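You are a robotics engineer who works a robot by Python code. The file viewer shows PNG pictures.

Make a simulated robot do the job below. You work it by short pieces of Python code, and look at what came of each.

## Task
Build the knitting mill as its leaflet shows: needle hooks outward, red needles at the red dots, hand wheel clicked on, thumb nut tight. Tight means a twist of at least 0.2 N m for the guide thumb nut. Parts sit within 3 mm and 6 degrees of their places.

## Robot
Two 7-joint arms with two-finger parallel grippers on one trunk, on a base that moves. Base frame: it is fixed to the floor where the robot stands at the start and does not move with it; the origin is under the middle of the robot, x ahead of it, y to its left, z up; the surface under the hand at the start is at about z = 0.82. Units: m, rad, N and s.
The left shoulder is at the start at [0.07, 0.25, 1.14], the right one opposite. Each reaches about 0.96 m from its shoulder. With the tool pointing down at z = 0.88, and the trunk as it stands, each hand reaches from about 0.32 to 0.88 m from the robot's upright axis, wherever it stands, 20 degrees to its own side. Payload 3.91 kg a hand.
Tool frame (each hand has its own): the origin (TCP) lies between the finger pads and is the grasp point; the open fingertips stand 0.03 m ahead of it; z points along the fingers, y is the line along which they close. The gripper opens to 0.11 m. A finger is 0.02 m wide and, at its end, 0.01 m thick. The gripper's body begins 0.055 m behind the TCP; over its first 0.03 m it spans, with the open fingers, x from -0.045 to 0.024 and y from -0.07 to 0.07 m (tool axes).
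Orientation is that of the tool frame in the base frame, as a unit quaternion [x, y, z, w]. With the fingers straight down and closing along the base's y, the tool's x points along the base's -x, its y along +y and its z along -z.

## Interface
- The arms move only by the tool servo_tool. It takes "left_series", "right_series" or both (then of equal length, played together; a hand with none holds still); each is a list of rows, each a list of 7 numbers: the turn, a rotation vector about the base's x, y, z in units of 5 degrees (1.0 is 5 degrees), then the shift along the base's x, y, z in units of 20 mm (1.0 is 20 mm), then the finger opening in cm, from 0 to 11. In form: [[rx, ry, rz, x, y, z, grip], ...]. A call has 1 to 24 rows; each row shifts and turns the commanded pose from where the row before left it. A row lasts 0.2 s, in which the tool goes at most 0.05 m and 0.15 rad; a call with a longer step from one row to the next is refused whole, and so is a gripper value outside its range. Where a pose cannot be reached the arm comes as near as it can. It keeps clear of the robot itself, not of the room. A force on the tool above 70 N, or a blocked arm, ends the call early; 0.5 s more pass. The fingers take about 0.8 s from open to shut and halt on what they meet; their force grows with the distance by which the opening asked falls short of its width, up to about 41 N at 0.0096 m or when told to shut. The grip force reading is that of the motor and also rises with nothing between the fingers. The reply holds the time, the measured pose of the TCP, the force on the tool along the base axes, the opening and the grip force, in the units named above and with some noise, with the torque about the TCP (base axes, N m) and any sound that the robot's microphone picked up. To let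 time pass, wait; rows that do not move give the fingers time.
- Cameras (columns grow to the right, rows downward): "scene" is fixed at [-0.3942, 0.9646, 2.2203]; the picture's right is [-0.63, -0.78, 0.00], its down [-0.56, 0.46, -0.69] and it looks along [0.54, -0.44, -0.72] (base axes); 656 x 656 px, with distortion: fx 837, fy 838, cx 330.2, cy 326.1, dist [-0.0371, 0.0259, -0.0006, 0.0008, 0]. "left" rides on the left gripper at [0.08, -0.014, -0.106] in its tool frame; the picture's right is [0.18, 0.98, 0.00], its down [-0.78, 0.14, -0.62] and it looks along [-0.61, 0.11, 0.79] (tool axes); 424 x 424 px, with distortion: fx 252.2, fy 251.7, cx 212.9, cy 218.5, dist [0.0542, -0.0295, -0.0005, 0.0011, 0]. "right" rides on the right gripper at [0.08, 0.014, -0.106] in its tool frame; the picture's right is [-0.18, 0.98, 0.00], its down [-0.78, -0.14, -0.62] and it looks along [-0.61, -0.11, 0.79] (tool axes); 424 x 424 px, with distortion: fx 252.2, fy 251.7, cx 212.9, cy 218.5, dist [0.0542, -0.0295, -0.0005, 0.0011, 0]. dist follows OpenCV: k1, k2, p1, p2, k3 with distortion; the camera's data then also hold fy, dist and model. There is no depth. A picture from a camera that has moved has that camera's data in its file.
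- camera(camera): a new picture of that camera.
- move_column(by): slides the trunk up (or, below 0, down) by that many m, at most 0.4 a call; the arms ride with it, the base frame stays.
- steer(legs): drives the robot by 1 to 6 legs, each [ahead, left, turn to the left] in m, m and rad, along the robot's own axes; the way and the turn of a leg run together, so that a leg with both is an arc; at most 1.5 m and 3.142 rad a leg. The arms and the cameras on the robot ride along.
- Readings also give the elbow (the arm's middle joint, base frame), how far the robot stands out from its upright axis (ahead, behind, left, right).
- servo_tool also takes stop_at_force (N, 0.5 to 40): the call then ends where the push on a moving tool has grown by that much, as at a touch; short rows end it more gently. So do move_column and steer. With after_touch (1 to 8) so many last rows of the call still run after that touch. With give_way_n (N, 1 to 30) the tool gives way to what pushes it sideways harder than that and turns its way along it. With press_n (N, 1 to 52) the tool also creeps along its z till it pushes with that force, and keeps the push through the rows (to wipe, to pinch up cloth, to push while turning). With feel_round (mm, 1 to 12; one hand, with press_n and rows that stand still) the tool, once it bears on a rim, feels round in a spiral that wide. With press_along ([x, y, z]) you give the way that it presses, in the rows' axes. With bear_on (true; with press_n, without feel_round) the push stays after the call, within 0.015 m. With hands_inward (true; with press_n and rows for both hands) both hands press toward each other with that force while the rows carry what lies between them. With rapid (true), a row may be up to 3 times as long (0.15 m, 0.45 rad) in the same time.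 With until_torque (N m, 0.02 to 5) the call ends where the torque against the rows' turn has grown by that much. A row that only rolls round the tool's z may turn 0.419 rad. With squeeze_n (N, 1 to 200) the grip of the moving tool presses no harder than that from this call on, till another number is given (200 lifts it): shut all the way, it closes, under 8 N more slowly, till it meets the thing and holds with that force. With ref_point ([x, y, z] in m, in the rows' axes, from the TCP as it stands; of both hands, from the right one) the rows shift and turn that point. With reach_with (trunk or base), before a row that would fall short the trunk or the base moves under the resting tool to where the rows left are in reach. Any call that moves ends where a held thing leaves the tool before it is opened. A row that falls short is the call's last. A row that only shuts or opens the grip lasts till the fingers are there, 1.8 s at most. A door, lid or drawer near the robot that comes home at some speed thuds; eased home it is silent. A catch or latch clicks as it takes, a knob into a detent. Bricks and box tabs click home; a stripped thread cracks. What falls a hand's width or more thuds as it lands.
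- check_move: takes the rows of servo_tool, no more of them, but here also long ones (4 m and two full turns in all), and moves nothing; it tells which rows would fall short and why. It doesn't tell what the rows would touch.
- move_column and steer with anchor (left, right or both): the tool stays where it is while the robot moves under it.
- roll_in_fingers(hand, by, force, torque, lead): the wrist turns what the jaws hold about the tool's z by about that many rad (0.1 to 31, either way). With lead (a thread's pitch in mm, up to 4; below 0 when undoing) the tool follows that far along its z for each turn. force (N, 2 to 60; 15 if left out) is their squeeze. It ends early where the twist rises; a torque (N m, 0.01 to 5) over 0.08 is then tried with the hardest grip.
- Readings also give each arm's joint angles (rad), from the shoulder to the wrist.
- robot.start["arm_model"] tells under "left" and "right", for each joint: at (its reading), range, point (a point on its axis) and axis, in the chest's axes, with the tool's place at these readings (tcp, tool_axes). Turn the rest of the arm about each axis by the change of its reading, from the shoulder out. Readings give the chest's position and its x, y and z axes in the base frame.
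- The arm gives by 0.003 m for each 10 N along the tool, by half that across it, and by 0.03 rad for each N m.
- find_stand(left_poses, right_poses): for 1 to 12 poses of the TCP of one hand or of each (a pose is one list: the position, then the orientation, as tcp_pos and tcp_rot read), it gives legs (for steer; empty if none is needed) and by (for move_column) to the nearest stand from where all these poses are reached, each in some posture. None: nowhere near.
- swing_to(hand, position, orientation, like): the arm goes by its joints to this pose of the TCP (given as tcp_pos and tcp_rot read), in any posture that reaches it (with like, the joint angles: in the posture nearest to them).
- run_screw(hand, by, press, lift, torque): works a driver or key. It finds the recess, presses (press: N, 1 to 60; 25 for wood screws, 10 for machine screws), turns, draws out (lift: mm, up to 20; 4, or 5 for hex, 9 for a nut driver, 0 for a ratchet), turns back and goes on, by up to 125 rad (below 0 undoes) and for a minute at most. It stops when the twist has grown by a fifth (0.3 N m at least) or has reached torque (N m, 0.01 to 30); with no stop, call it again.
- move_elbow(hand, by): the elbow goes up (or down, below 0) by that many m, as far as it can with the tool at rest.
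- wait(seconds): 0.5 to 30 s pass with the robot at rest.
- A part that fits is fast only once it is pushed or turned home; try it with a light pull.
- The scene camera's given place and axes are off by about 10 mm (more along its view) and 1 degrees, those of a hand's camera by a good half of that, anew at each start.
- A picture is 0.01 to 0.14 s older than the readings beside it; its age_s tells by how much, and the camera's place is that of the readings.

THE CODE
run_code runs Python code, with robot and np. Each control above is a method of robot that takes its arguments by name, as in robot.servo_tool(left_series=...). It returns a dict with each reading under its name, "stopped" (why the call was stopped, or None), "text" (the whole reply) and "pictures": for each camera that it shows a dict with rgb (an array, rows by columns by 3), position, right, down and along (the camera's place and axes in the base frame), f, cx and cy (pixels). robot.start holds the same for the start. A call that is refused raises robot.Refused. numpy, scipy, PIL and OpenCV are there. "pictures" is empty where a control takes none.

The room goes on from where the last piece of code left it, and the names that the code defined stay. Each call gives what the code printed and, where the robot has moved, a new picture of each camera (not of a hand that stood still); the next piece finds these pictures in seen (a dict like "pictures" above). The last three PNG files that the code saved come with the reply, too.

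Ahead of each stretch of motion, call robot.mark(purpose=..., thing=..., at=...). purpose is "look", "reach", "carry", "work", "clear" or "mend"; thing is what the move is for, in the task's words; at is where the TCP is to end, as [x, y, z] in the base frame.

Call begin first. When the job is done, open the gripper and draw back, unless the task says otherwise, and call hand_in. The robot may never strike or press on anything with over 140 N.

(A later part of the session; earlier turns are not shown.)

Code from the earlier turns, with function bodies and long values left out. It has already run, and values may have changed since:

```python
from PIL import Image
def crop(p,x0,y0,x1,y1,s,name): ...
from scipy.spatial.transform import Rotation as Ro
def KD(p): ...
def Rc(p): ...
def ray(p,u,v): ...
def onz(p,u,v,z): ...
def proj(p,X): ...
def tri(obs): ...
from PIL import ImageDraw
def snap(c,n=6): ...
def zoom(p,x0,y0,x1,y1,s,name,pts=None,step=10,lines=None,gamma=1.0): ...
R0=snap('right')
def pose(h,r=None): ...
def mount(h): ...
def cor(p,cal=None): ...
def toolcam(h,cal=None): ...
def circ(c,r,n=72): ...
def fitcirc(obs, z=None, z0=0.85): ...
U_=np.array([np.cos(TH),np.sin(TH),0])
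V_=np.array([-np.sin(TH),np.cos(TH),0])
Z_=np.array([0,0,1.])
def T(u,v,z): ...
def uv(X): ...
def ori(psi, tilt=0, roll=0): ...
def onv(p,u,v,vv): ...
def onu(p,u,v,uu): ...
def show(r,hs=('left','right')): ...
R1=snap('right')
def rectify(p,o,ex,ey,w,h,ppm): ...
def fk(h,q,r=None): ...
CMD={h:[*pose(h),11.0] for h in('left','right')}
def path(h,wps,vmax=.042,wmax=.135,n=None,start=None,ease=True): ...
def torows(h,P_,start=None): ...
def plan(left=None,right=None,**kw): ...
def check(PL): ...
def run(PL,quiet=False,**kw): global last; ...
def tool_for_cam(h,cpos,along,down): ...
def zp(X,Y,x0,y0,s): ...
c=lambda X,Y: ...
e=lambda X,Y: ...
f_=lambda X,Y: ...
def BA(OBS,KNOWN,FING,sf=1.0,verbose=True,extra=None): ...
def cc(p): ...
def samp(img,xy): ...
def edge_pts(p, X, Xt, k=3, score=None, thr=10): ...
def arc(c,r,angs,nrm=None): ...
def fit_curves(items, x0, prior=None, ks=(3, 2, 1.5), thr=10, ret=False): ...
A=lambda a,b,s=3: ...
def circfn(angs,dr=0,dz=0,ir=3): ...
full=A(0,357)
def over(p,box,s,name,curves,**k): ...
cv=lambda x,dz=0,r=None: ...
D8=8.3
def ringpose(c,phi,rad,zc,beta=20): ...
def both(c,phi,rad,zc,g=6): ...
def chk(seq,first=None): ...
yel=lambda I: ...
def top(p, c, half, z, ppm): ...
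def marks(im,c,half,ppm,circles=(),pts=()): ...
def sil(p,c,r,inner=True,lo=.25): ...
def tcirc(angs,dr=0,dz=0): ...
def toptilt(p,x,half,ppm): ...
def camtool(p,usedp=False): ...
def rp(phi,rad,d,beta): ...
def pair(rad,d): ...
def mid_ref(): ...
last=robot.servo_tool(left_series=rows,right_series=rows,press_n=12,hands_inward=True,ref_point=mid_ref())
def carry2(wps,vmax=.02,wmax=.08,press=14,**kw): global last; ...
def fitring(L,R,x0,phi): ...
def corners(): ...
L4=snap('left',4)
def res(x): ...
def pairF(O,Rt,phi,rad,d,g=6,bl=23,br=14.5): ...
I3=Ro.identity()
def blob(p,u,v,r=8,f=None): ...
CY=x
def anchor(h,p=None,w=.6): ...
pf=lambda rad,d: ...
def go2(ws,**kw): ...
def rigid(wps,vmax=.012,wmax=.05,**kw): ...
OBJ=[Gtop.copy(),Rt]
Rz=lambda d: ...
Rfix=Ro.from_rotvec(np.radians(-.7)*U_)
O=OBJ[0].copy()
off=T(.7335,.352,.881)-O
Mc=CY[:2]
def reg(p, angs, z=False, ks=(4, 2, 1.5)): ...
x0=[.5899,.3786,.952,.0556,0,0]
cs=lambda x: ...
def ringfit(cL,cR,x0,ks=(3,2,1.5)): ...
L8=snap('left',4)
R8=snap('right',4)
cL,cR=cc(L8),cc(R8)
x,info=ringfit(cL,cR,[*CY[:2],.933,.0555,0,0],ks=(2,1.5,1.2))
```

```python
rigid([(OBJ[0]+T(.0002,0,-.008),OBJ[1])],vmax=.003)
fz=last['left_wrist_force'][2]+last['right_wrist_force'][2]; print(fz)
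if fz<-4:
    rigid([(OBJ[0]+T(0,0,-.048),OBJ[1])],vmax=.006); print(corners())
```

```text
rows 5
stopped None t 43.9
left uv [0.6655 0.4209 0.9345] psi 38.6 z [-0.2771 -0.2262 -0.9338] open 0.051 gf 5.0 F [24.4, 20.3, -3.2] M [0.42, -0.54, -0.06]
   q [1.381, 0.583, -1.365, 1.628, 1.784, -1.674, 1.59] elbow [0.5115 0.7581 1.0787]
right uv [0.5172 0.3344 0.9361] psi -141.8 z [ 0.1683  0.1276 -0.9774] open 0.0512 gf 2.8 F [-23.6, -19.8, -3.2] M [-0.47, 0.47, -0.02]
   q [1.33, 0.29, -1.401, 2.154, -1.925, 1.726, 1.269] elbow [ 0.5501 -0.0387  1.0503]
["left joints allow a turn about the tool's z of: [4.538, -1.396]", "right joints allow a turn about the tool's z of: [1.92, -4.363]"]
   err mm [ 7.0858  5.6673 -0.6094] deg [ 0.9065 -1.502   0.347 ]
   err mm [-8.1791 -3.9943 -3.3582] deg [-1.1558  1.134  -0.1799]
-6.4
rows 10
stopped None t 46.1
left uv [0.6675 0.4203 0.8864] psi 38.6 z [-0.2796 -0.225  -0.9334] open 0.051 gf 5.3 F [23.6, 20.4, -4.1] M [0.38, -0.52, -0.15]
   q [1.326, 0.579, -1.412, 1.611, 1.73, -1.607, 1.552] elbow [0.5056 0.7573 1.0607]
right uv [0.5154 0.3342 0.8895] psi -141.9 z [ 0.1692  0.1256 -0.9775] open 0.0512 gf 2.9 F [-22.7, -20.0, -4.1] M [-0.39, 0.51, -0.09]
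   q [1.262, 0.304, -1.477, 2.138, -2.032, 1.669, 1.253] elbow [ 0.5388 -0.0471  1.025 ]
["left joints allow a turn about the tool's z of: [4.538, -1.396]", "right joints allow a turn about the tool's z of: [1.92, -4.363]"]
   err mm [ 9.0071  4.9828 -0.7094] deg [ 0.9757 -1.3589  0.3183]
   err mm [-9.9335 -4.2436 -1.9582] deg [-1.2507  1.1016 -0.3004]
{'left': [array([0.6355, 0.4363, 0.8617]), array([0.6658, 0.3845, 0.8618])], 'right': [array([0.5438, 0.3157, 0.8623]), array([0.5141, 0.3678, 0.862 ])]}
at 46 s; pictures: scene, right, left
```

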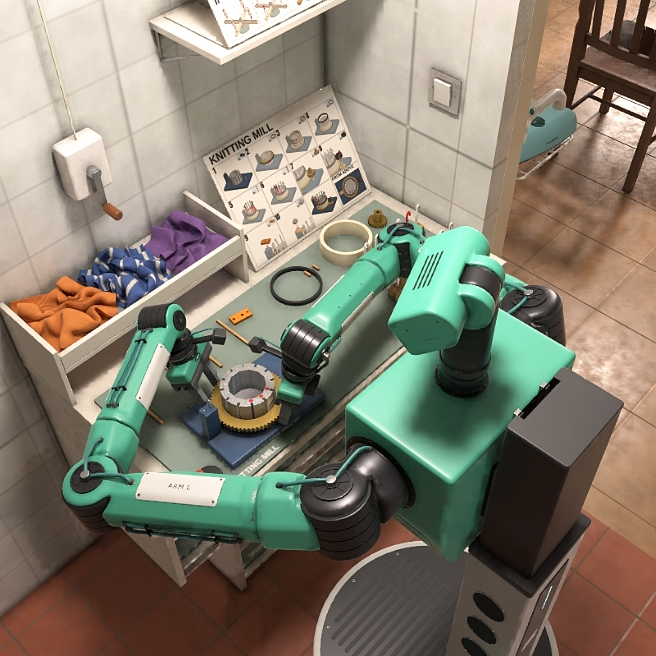

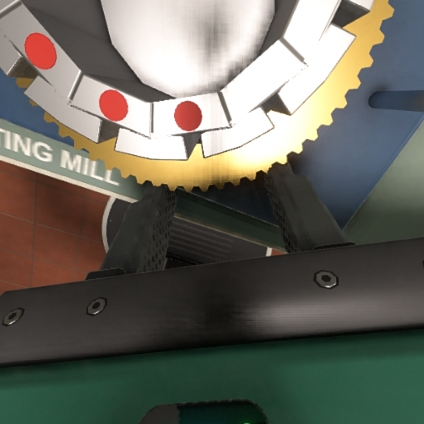

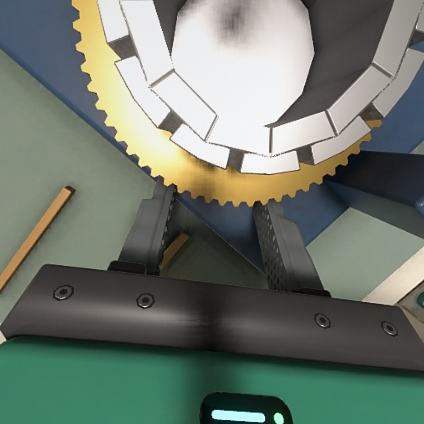

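```python
rigid([(OBJ[0]+T(0,0,-.006),OBJ[1])],vmax=.003)
ax=T(np.cos(np.radians(30)),np.sin(np.radians(30)),0)
robot.mark(purpose='clear',thing='ring gear',at=list(pose('right')[0]-.012*ax))
ds=np.cumsum([.003,.003,.002]+[.0008]*9+[.002,.003])
PL={h:[(CMD[h][0]+s*d*ax,CMD[h][1],5) for d in ds] for h,s in(('left',1),('right',-1))}
run(PL); print(corners())
L9=snap('left',3);R9=snap('right',3);S9=snap('scene',4)
zoom(S9,170,330,340,490,6,'a.png')
```

```text
rows 4
stopped None t 47.4
left uv [0.6667 0.42   0.8809] psi 38.6 z [-0.2802 -0.2232 -0.9336] open 0.051 gf 5.4 F [22.9, 17.7, -4.5] M [0.45, -0.52, -0.03]
   q [1.318, 0.579, -1.414, 1.606, 1.724, -1.6, 1.548] elbow [0.5041 0.7592 1.0591]
right uv [0.5164 0.334  0.8813] psi -141.8 z [ 0.169   0.1258 -0.9776] open 0.0512 gf 3.5 F [-23.7, -18.5, -4.8] M [-0.4, 0.49, 0.02]
   q [1.251, 0.307, -1.485, 2.135, -2.046, 1.66, 1.248] elbow [ 0.5394 -0.0468  1.018 ]
["left joints allow a turn about the tool's z of: [4.538, -1.396]", "right joints allow a turn about the tool's z of: [1.92, -4.538]"]
   err mm [ 8.2567  4.688  -0.2094] deg [ 1.0819 -1.3221  0.297 ]
   err mm [-8.944  -4.388  -4.1582] deg [-1.2633  1.0967 -0.1929]
stopped None t 50.7
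left uv [0.6737 0.4243 0.8803] psi 38.2 z [-0.3057 -0.2429 -0.9206] open 0.0496 gf 0.1 F [-1.3, -2.4, 3.6] M [0.05, 0.12, 0.07]
   q [1.314, 0.571, -1.405, 1.555, 1.751, -1.618, 1.503] elbow [0.5104 0.7545 1.056 ]
right uv [0.5081 0.329  0.8842] psi -142.0 z [ 0.1876  0.1507 -0.9706] open 0.0503 gf 0.1 F [0.0, 0.4, -1.1] M [0.0, 0.07, 0.03]
   q [1.246, 0.328, -1.487, 2.183, -2.075, 1.658, 1.274] elbow [ 0.5353 -0.0548  1.0186]
["left joints allow a turn about the tool's z of: [4.363, -1.571]", "right joints allow a turn about the tool's z of: [1.92, -4.538]"]
   err mm [-2.2379 -1.0769 -0.8094] deg [-0.2446  0.1679 -0.0443]
   err mm [ 0.2333  0.6596 -1.2582] deg [ 0.2239  0.0188 -0.275 ]
{'left': [array([0.6411, 0.4401, 0.8563]), array([0.6711, 0.3881, 0.8564])], 'right': [array([0.5371, 0.3111, 0.8572]), array([0.5074, 0.3632, 0.8574])]}
at 51 s; pictures: scene, right, left, a.png
```

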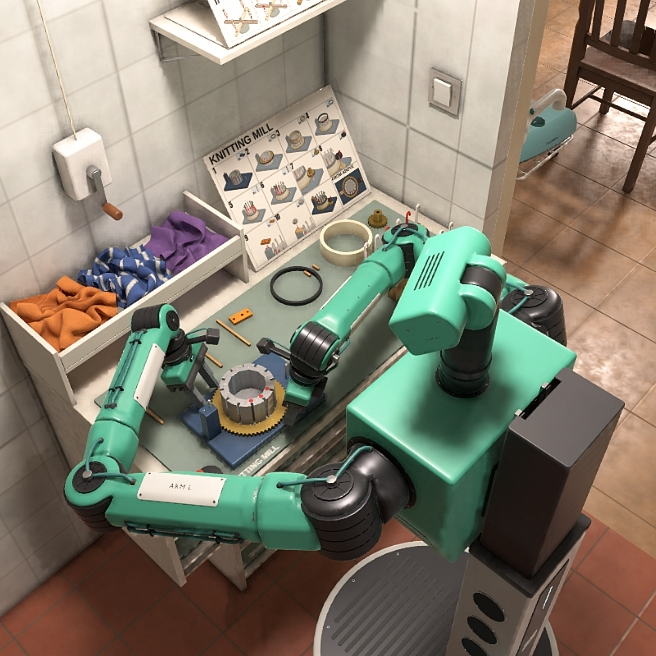

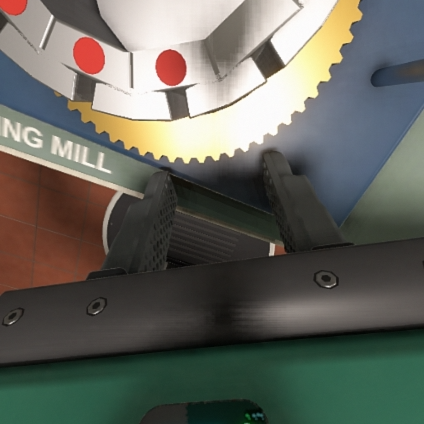

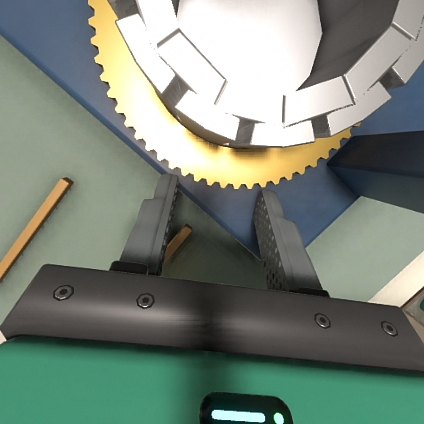

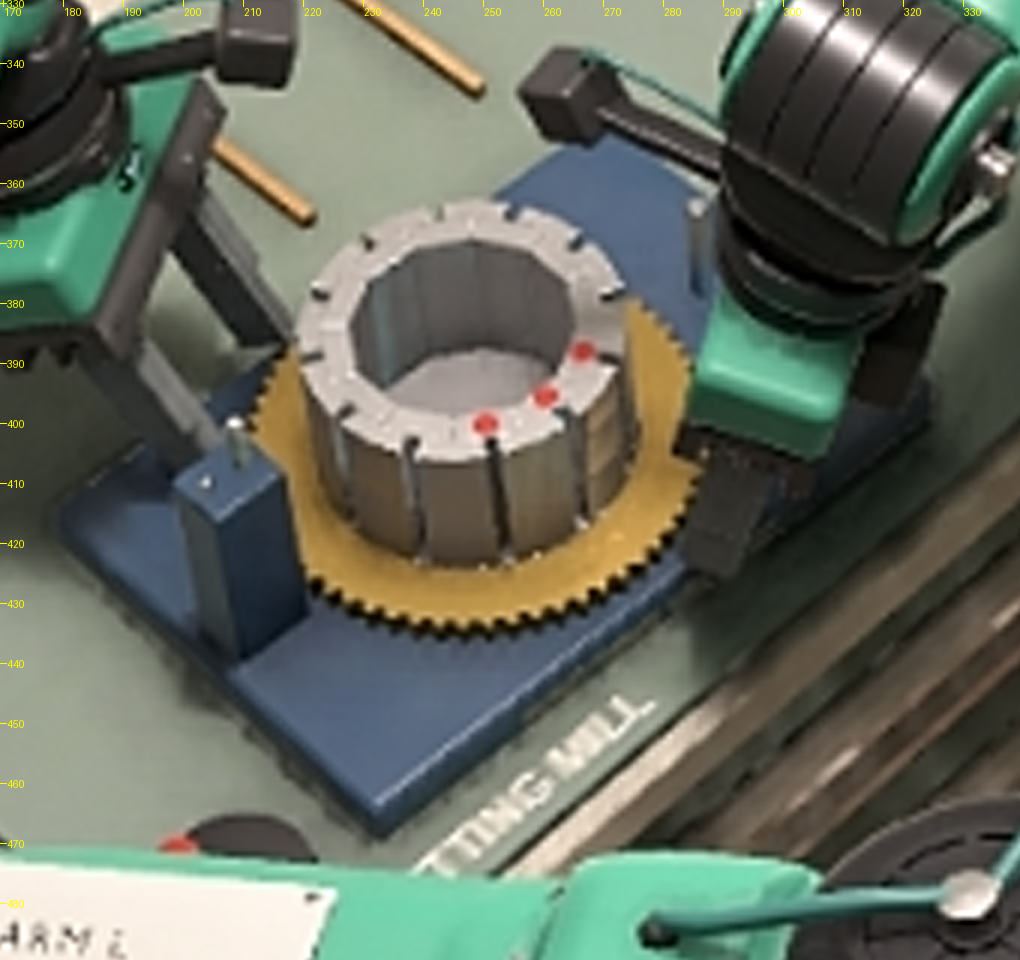

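```python
ZM=.829; ZB=.849
cS=cc(S9)
def ringf(angs,which):
    # x: u,v,ztop,ri,ro ; which: 'ti','to','bo','bi'
    return lambda x,e:arc(T(x[0],x[1],x[2] if which[0]=='t' else ZM),x[3] if which[1]=='i' else x[4],np.asarray(angs)+e)
its=[(cS,ringf(A(0,357),'ti')),(cS,ringf(A(-120,150),'to')),(cS,ringf(A(70,170),'bo')),(cc(R0),ringf(A(130,235),'ti')),(cc(R0),ringf(A(130,235),'to')),(cc(R1),ringf(A(170,270),'ti')),(cc(R1),ringf(A(170,270),'to'))]
x,info=fit_curves(its,[.782,-.125,.869,.056,.064]); print(x,info); SH=x
cs=[ringf(full,w)(x,0) for w in('ti','to','bo')]
over(cS,(305,205,385,280),10,'a.png',cs); over(cc(R0),(250,200,360,270),8,'b.png',cs)
its=[(cS,ringf(A(60,200),'ti')),(cS,ringf(A(-120,30),'to')),(cS,ringf(A(70,200),'bo')),(cS,ringf(A(-40,30),'bi')),(cc(R1),ringf(A(100,240),'ti')),(cc(R1),ringf(A(-50,70),'to')),(cc(R1),ringf(A(110,240),'bo')),(cc(R1),ringf(A(-30,60),'bi'))]
x,info=fit_curves(its,[.772,.054,.838,.0555,.061]); print(x,info); BK=x
cs=[ringf(full,w)(x,0) for w in('ti','to','bo')]
over(cc(R1),(120,175,215,250),10,'c.png',cs)
print(uv(onz(cc(R1),147.5,223,.835)),uv(onz(cc(R1),132.5,225,.835)))
```

```text
[ 0.7783 -0.1248  0.8703  0.0548  0.0637] [(120, 0.12), (91, 0.09), (33, 0.15), (33, 0.27), (34, 0.19), (34, 0.06), (34, 0.13)]
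[0.7765 0.0521 0.839  0.0557 0.0618] [(47, 0.15), (51, 0.16), (44, 0.14), (24, 0.25), (47, 0.07), (41, 0.17), (44, 0.06), (31, 0.26)]
[0.7844 0.0057 0.835 ] [ 0.7838 -0.0237  0.835 ]
at 51 s; pictures: a.png, b.png, c.png
```

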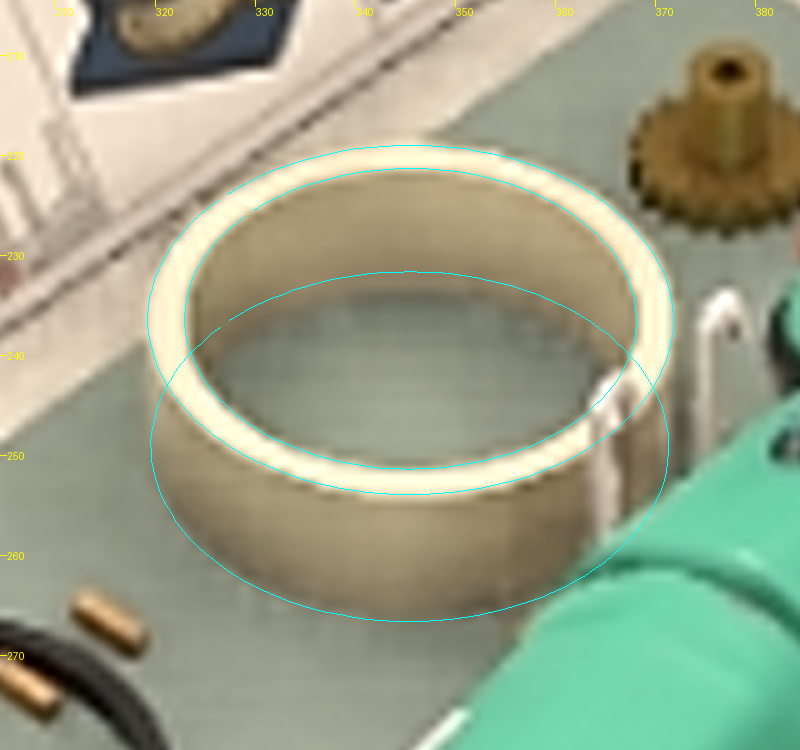

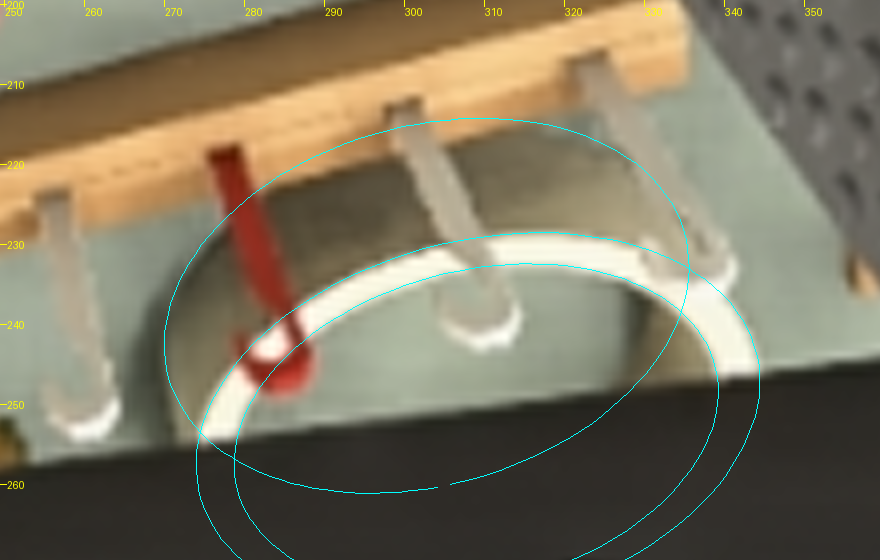

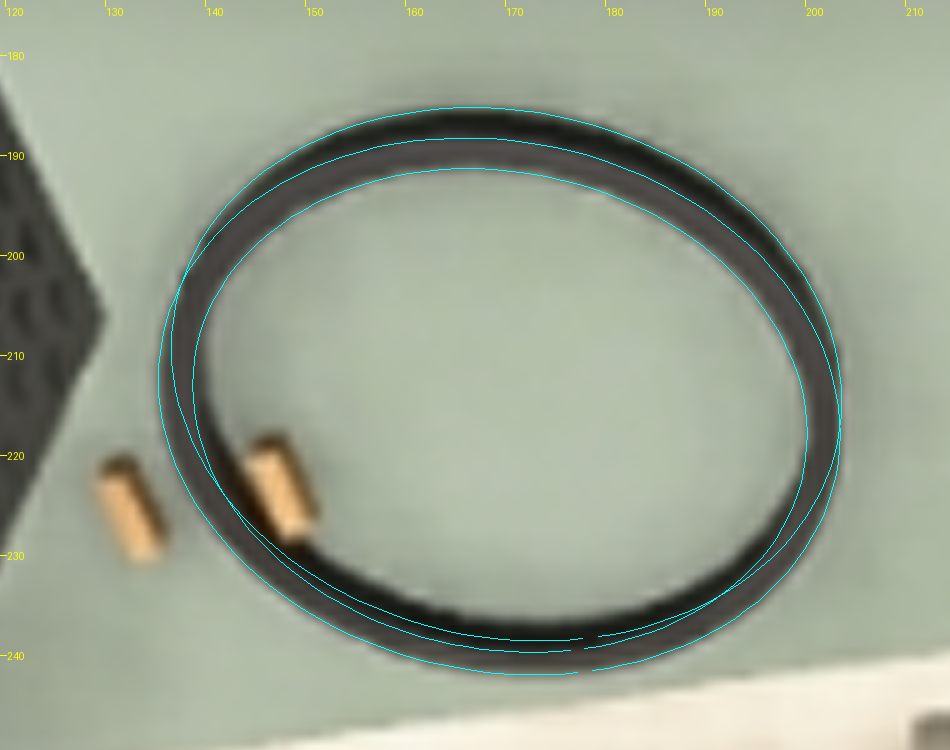

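```python
def rim(c,r,phi): a=np.radians(phi); return np.array([c[0]+r*np.cos(a),c[1]+r*np.sin(a)])
def O_(psi,tilt=0,roll=0): return ori(psi+D8,tilt,roll)
anchor('left');anchor('right')
g=rim(SH,.0593,45)
pr=CMD['right'][0]; pl=CMD['left'][0]
wr=[(pr+.06*Z_-.004*ax,None,4.5),(T(.56,.27,1.0),O_(-135,-8),4),(T(.76,.02,.99),O_(-65),3),(T(*g,.945),O_(-45),3),(T(*g,.912),None,3)]
wl=[(pl+.06*Z_+.004*ax,None,5),(T(.68,.48,1.01),O_(15,-12),7),(T(.58,.61,1.0),O_(-80,25),11)]
PL=plan(left=wl,right=wr); print(len(PL['left']),check(PL))
robot.mark(purpose='reach',thing='cam shell',at=list(T(*g,.891)))
run(PL)
La=snap('left',4);Ra=snap('right',4);Sa=snap('scene',4)
over(cc(Ra),(0,0,424,290),2.5,'a.png',[ringf(full,w)(SH,0) for w in('ti','to','bo')],step=20)
```

```text
19 every row is in reach
stopped None t 54.9
left uv [0.5808 0.6095 1.0002] psi -71.8 z [ 0.1362 -0.4043 -0.9044] open 0.1098 gf 0.1 F [-0.1, -0.1, 0.7] M [0.02, -0.01, 0.01]
   q [1.293, 1.302, -1.157, 2.11, 1.829, -1.365, -0.609] elbow [0.2922 0.9362 1.1155]
right uv [ 0.8193 -0.0825  0.9115] psi -36.5 z [ 0.0006  0.0019 -1.    ] open 0.0303 gf 0.2 F [-0.2, 0.4, 0.5] M [-0.03, -0.01, 0.01]
   q [1.381, 0.768, -1.325, 1.189, -1.74, 1.618, -1.962] elbow [ 0.4664 -0.2078  1.0867]
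["left joints allow a turn about the tool's z of: [2.269, -3.491]", "right joints allow a turn about the tool's z of: [5.061, -1.047]"]
   err mm [ 0.7749 -0.4539  0.2   ] deg [-0.1902 -0.2268 -0.0095]
   err mm [-0.9648  0.3325 -0.5   ] deg [ 0.1087 -0.0361  0.2286]
at 55 s; pictures: scene, right, left, a.png
```

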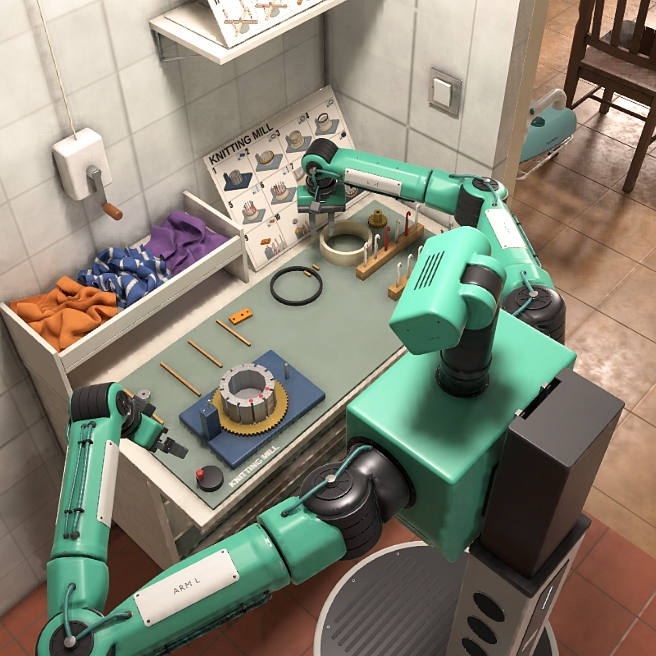

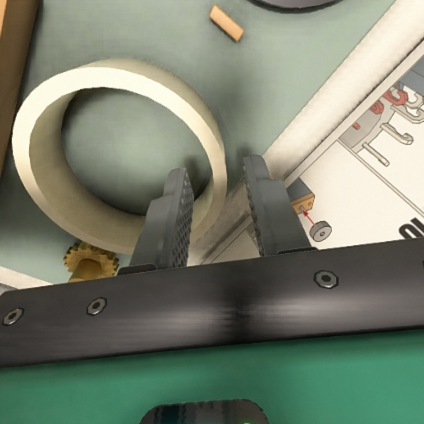

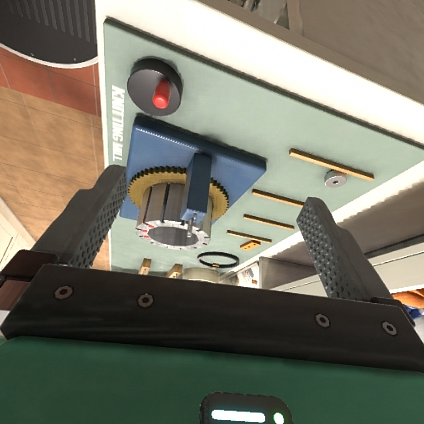

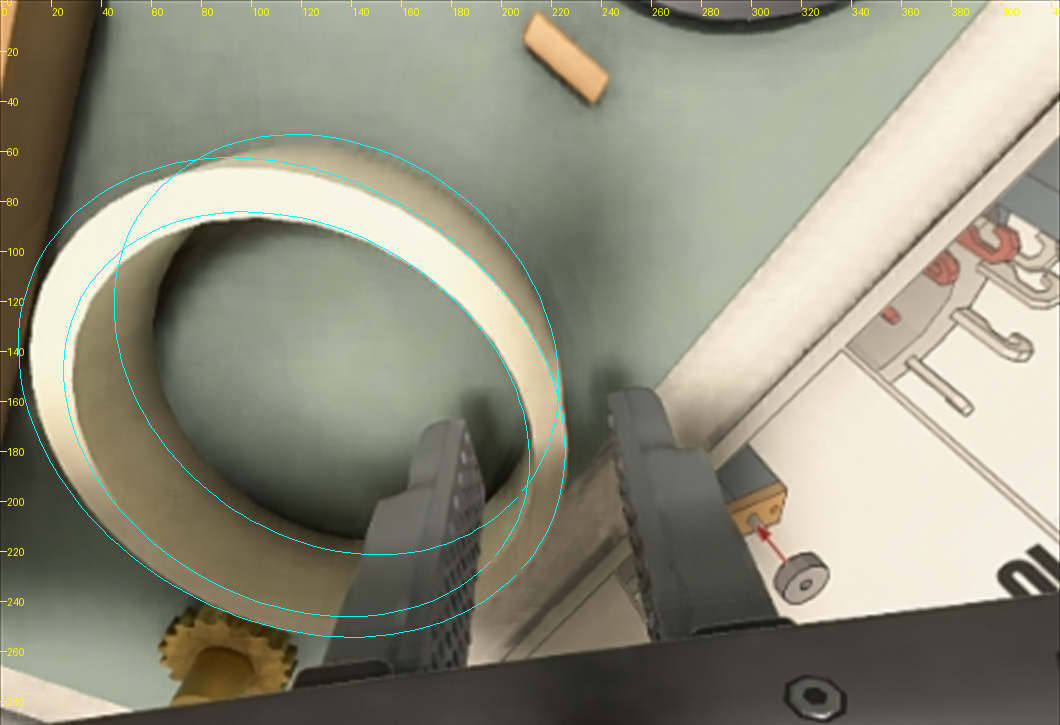

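```python
cR=cc(Ra)
its=[(cR,ringf(A(50,250),'ti')),(cR,ringf(A(50,270),'to')),(cR,ringf(A(-130,-70),'bi')),(cR,ringf(A(-20,20),'to'))]
x,info=fit_curves(its,[.781,-.1255,.869,.0555,.0635],ks=(3,2,1.5)); print(x,info)
its+=[(cS,ringf(A(0,357),'ti')),(cS,ringf(A(-120,150),'to')),(cc(R1),ringf(A(170,270),'ti')),(cc(R1),ringf(A(170,270),'to'))]
x2,info=fit_curves(its,x,ks=(2,1.5)); print(x2,info)
over(cR,(0,30,280,280),3.8,'a.png',[ringf(full,w)(x,0) for w in('ti','to','bi','bo')],step=20)
print(uv(camtool(Ra)[0]),uv(pose('right')[0]))
```

```text
[ 0.78   -0.1262  0.8684  0.0554  0.0639] [(60, 0.13), (73, 0.09), (12, 0.06), (11, 0.1)]
[ 0.7799 -0.1263  0.8682  0.0554  0.064 ] [(60, 0.13), (73, 0.1), (12, 0.15), (10, 0.11), (120, 0.13), (91, 0.12), (34, 0.07), (34, 0.25)]
[ 0.8199 -0.0836  0.9114] [ 0.8193 -0.0825  0.9115]
at 55 s; pictures: a.png
```

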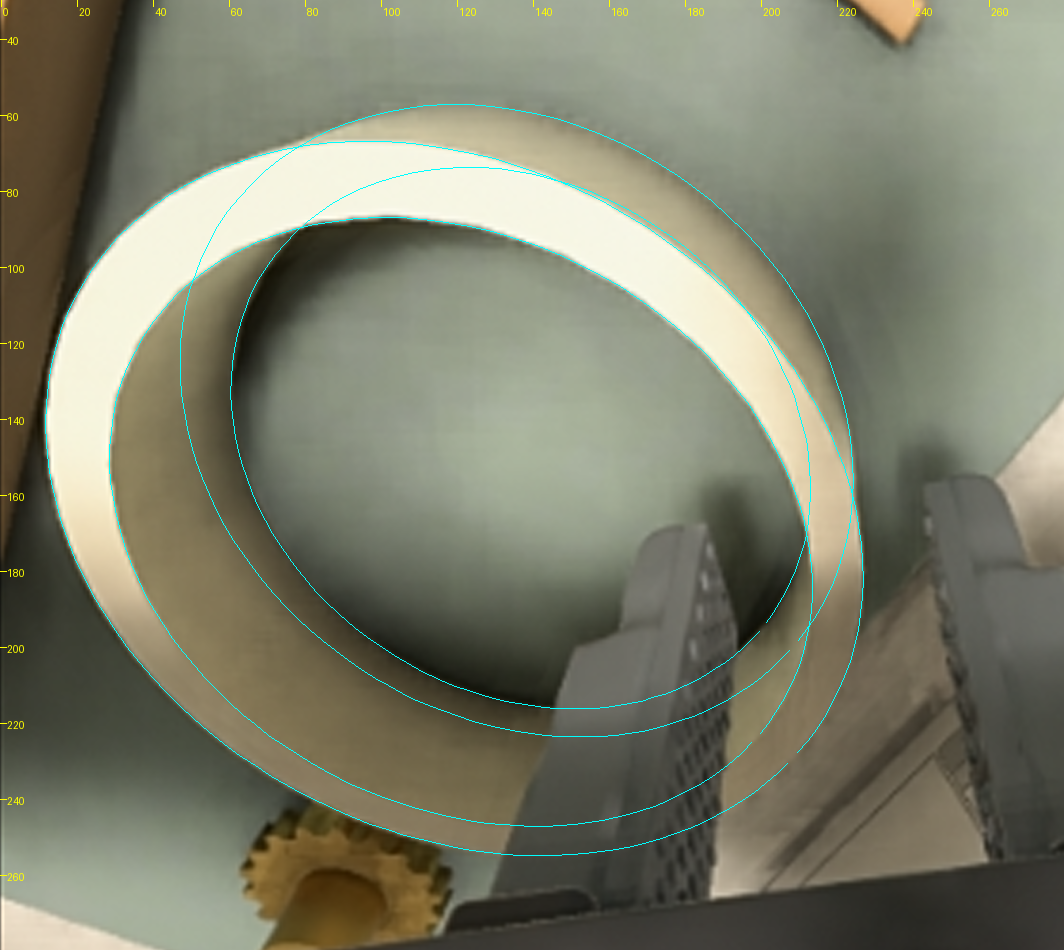

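```python
SH=x
anchor('right',Ra,1.0)
g=rim(SH,.0592,45)
def go(h,wps,**kw):
    rk={k:kw.pop(k) for k in list(kw) if k not in('vmax','wmax','ease','n')}
    return run(plan(**{h:wps},**kw),**rk)
def grip(h,g,n=1,**kw):
    return run({h:[(CMD[h][0],CMD[h][1],g)]*n},**kw)
go('right',[(T(*g,.888),O_(-45),2.2)],vmax=.012,quiet=True)
grip('right',0,n=2)
robot.mark(purpose='carry',thing='cam shell',at=list(T(*rim(CY,.0592,45),.951)))
go('right',[(CMD['right'][0]+.025*Z_,None,0)],vmax=.012)
Rb=snap('right',3)
```

```text
stopped None t 57.3
right uv [ 0.8198 -0.0848  0.8879] psi -36.8 z [-0.      0.0063 -1.    ] open 0.0084 gf 41.0 F [-0.43, -0.02, 0.1] M [0.06, -0.09, 0.0]
   q [1.349, 0.763, -1.332, 1.171, -1.747, 1.581, -1.967] elbow [ 0.4688 -0.2064  1.0777]
["right joints allow a turn about the tool's z of: [5.061, -1.047]"]
   err mm [-1.9848 -0.546  -0.1   ] deg [ 0.3623  0.0005 -0.1337]
stopped None t 58.4
right uv [ 0.8214 -0.084   0.9133] psi -37.0 z [-0.0006  0.0044 -1.    ] open 0.0084 gf 41.1 F [-0.4, 0.4, -1.7] M [0.11, -0.05, 0.03]
   q [1.386, 0.764, -1.323, 1.175, -1.738, 1.623, -1.963] elbow [ 0.4689 -0.2067  1.088 ]
["right joints allow a turn about the tool's z of: [5.061, -1.047]"]
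   err mm [-0.4407  0.3404  0.3   ] deg [ 0.2537  0.0366 -0.2787]
at 58 s; pictures: scene, right
```

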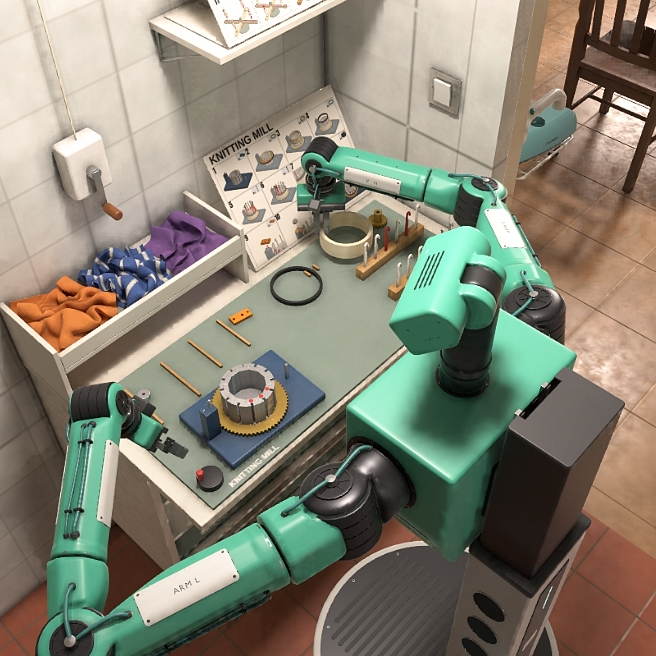

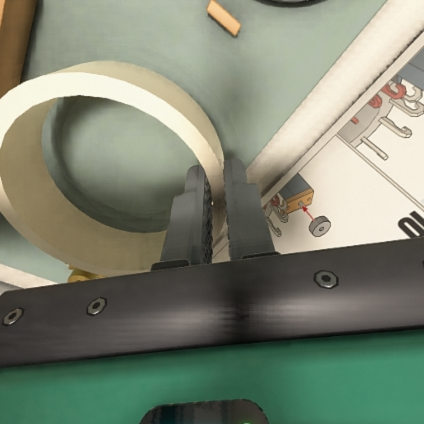

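```python
def wall(angs,which,ri,ro,hh):
    def fn(x,e):
        Rt=Ro.from_rotvec(x[3]*U_+x[4]*V_)
        return T(x[0],x[1],x[2])+Rt.apply(arc([0,0,0 if which[0]=='t' else -hh],ri if which[1]=='i' else ro,np.asarray(angs)+e))
    return fn
shw=lambda a,w:wall(a,w,.0555,.0638,.04)
def shellfit(c,x0,ks=(3,2,1.5)):
    its=[(c,shw(A(70,250),'ti')),(c,shw(A(70,270),'to')),(c,shw(A(-130,-70),'bi')),(c,shw(A(100,150),'bo'))]
    return fit_curves(its,x0,ks=ks,prior=[.01,.01,.01,.05,.05])
cR=cc(Rb); x,info=shellfit(cR,[.780,-.1262,.8935,0,0]); print(x,info,np.degrees(x[3:]))
over(cR,(0,30,280,280),3.8,'a.png',[shw(full,w)(x,0) for w in('ti','to','bi','bo')],step=20)
def inhand(p,O,R):
    t,Rt_=camtool(p,'dp' in p); return Rt_.inv().apply(O-t),Rt_.inv()*R
def toolfor(rel,O,R):
    Rt_=R*rel[1].inv(); return O-Rt_.apply(rel[0]),Rt_
REL=inhand(Rb,T(*x[:3]),Ro.from_rotvec(x[3]*U_+x[4]*V_)); print(REL[0])
anchor('right',Rb,.6)
pT,rT=toolfor(REL,T(*CY[:2],CY[2]+.04+.007),I3); print(uv(pT))
PL=plan(right=[(T(.81,-.02,.985),None,0),(T(.68,.33,1.005),rT,0),(pT+.012*Z_,rT,0),(pT,rT,0)],vmax=.035); print(len(PL['right']),check(PL))
```

```text
[ 0.7802 -0.1266  0.8946 -0.0016 -0.0039] [(41, 0.23), (43, 0.14), (21, 0.06), (17, 0.14)] [-0.0891 -0.225 ]
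[-0.0004 -0.0589  0.0188]
[0.6319 0.418  0.985 ]
19 every row is in reach
at 58 s; pictures: scene, a.png
```

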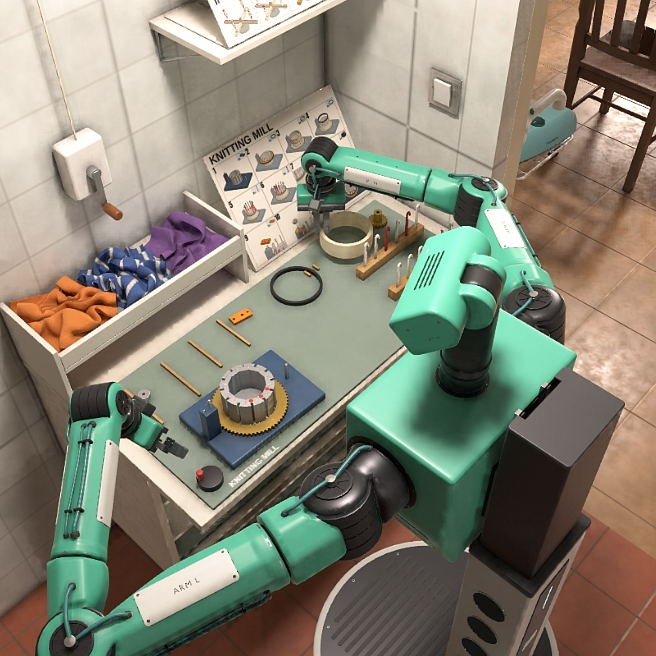

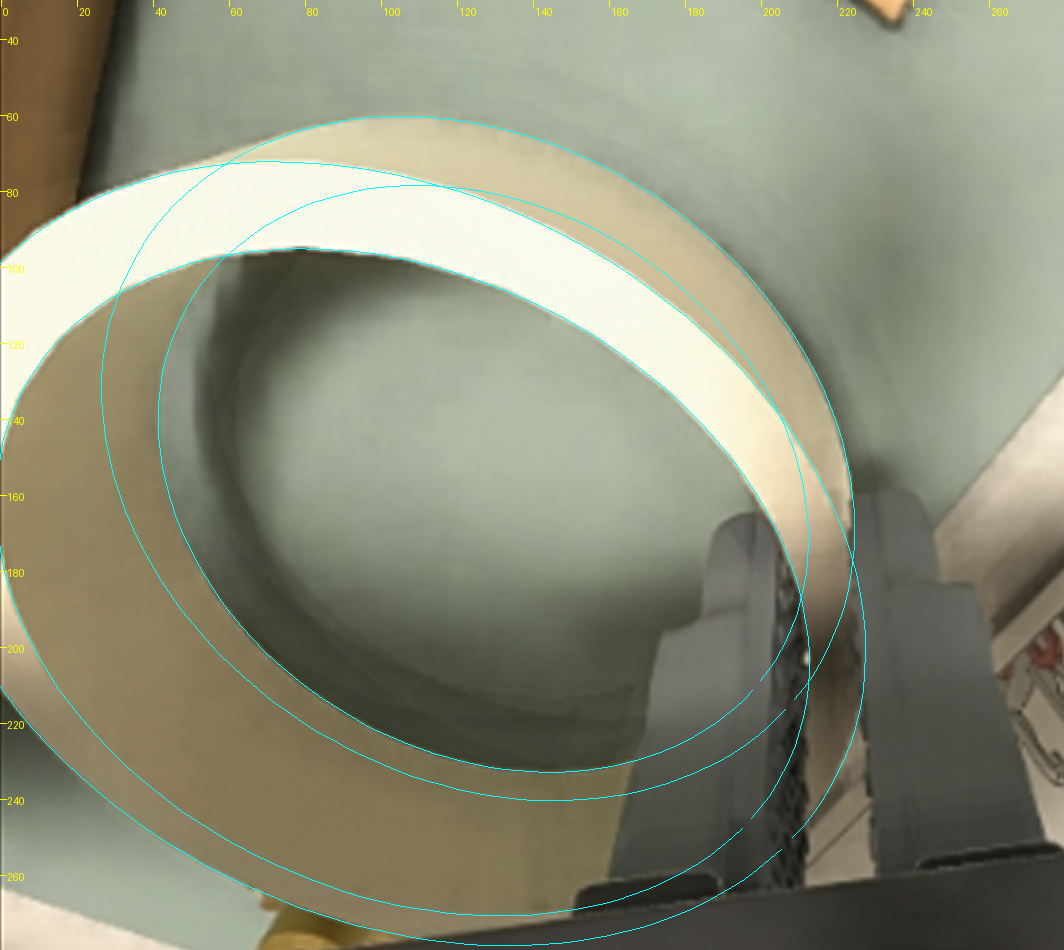

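```python
run(PL)
Rc_=snap('right',4);Lb=snap('left',4)
def held(p,rel):
    t,Rt_=camtool(p,'dp' in p); O=t+Rt_.apply(rel[0]); R=Rt_*rel[1]; n=R.apply(Z_)
    return np.r_[uv(O),-n@V_,n@U_]
print(held(Rc_,REL))
zoom(Rc_,0,30,280,280,3.8,'a.png',step=20,lines=[proj(cc(Rc_),cv(CY))])
zoom(Lb,110,140,250,280,7,'b.png',lines=[proj(cc(Lb),cv(CY))])
```

```text
stopped None t 62.6
right uv [0.6301 0.4168 0.9852] psi -37.0 z [-0.0013  0.0025 -1.    ] open 0.0084 gf 41.4 F [0.1, -0.3, -0.9] M [0.09, -0.09, -0.03]
   q [1.522, 0.058, -1.424, 1.539, -1.627, 1.709, -0.88] elbow [0.5695 0.0527 1.126 ]
["right joints allow a turn about the tool's z of: [3.84, -2.094]"]
   err mm [-1.7882 -1.1927  0.2003] deg [ 0.0074 -0.1076 -0.1293]
[ 0.5884  0.3767  0.9647 -0.0028 -0.0014]
at 63 s; pictures: scene, right, a.png, b.png
```

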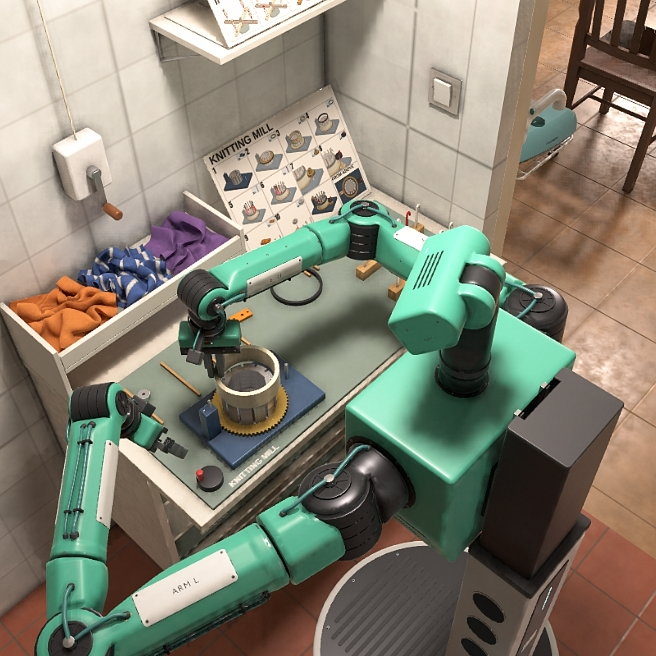

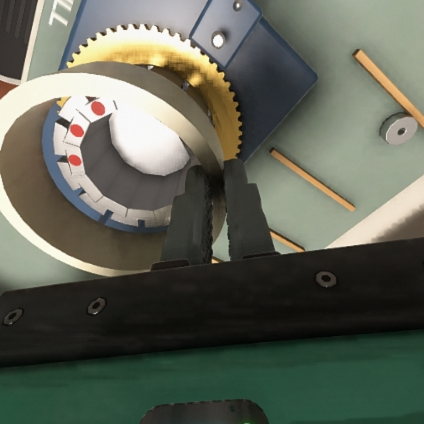

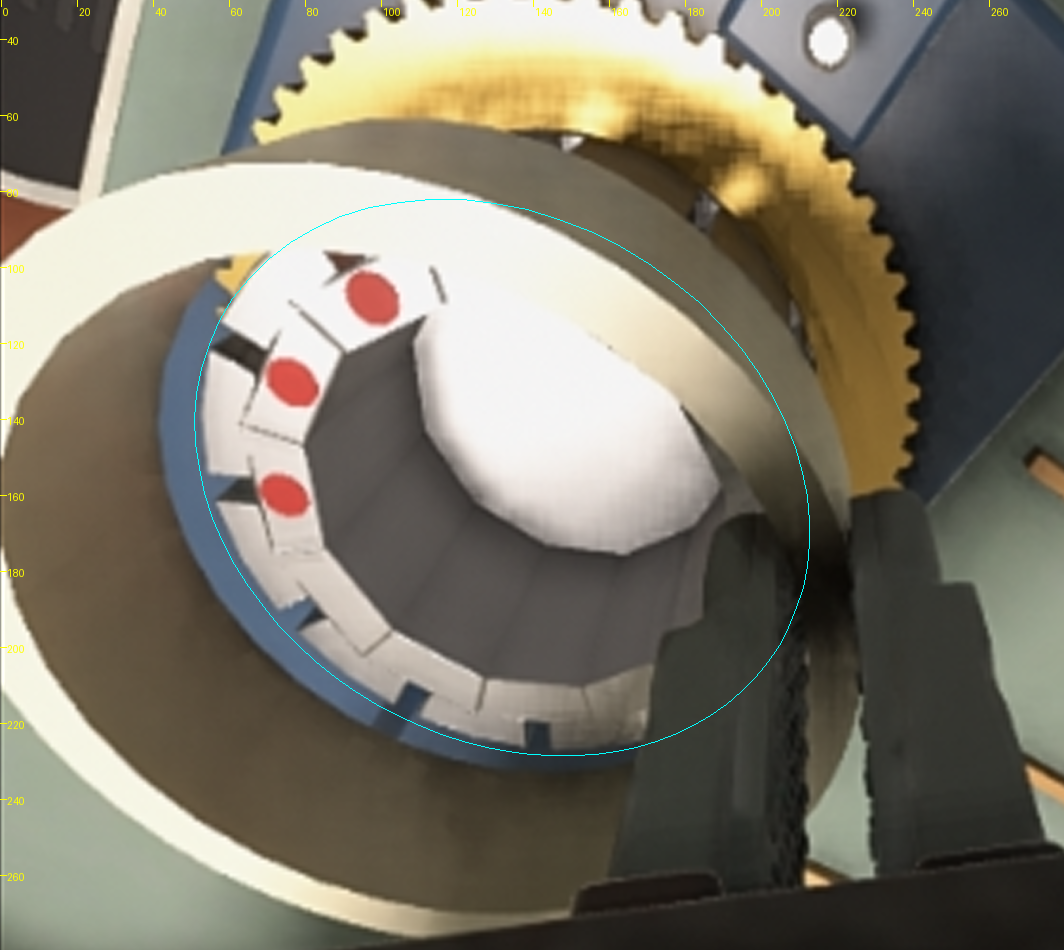

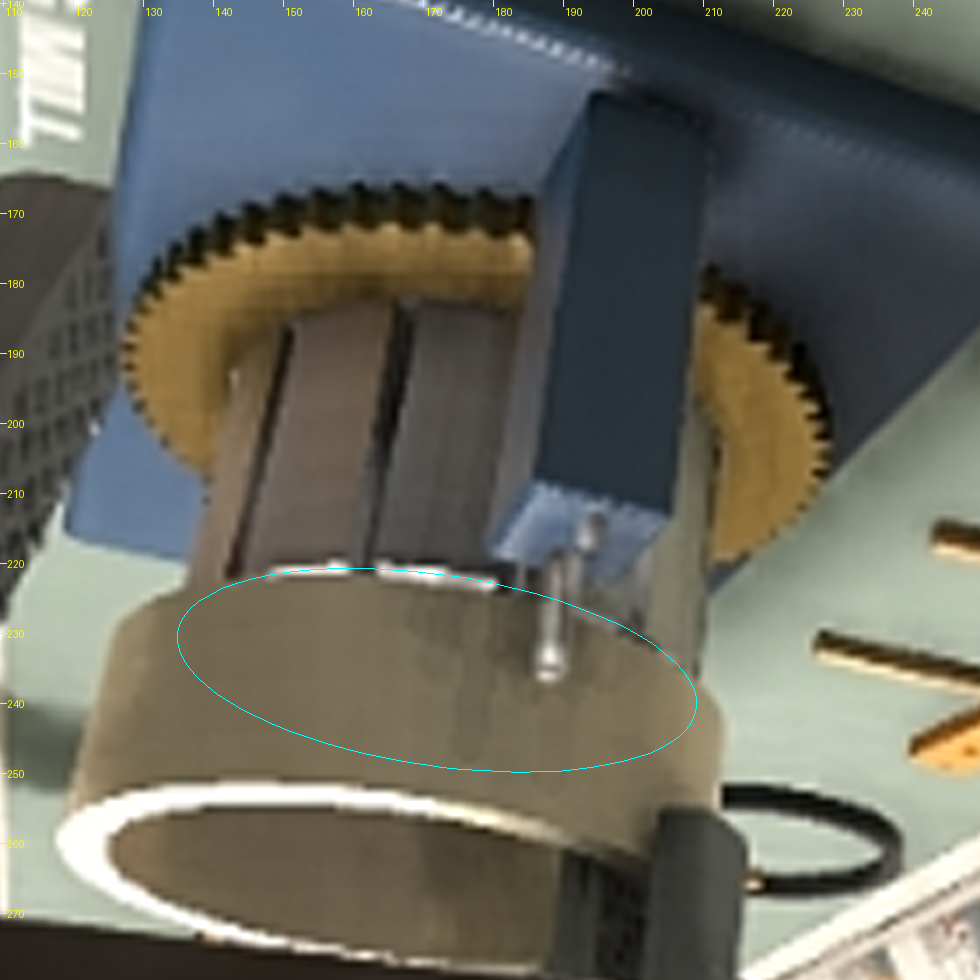

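```python
YAW=-2.9
def M_(r,t,ang,z,x=None):
    # point in the mill: radial r, tangential t at azimuth ang (deg, mill frame)
    x=CY if x is None else x; a=np.radians(np.asarray(ang,float)+YAW); r,t,a,z=np.broadcast_arrays(r,t,a,z)
    return (x[0]+r*np.cos(a)-t*np.sin(a))[...,None]*U_+(x[1]+r*np.sin(a)+t*np.cos(a))[...,None]*V_+z[...,None]*Z_
def slotview(p,ang,z,ppm=14000,r0=.034,r1=.06,hw=.009):
    o=M_(r1,hw,ang,z); return rectify(p,o,(M_(r1,hw-1,ang,z)-o),(M_(r1-1,hw,ang,z)-o),2*hw,r1-r0,ppm)
def grid(im,ppm=14000,r1=.06,hw=.009):
    im=Image.fromarray(im); d=ImageDraw.Draw(im)
    for r in np.arange(.035,.06,.005): d.line([0,(r1-r)*ppm,12,(r1-r)*ppm],fill=(255,0,0)); d.text((14,(r1-r)*ppm-5),'%d'%round(r*1e3),fill=(255,0,0))
    for t in(-.0025,0,.0025): d.line([(hw-t)*ppm,0,(hw-t)*ppm,im.size[1]],fill=(0,255,255))
    return np.array(im)
row1=[grid(slotview(cc(L8),a,CY[2])) for a in(-30,0,30,60,90)]; row2=[grid(slotview(cc(R8),a,CY[2])) for a in(150,180,210,240,270)]
row3=[grid(slotview(cc(L4),a,CY[2])) for a in(-60,0,60,120,210)]
Image.fromarray(np.vstack([np.hstack(r) for r in(row1,row2,row3)])).save('a.png')
```

```text
at 63 s; pictures: a.png
```

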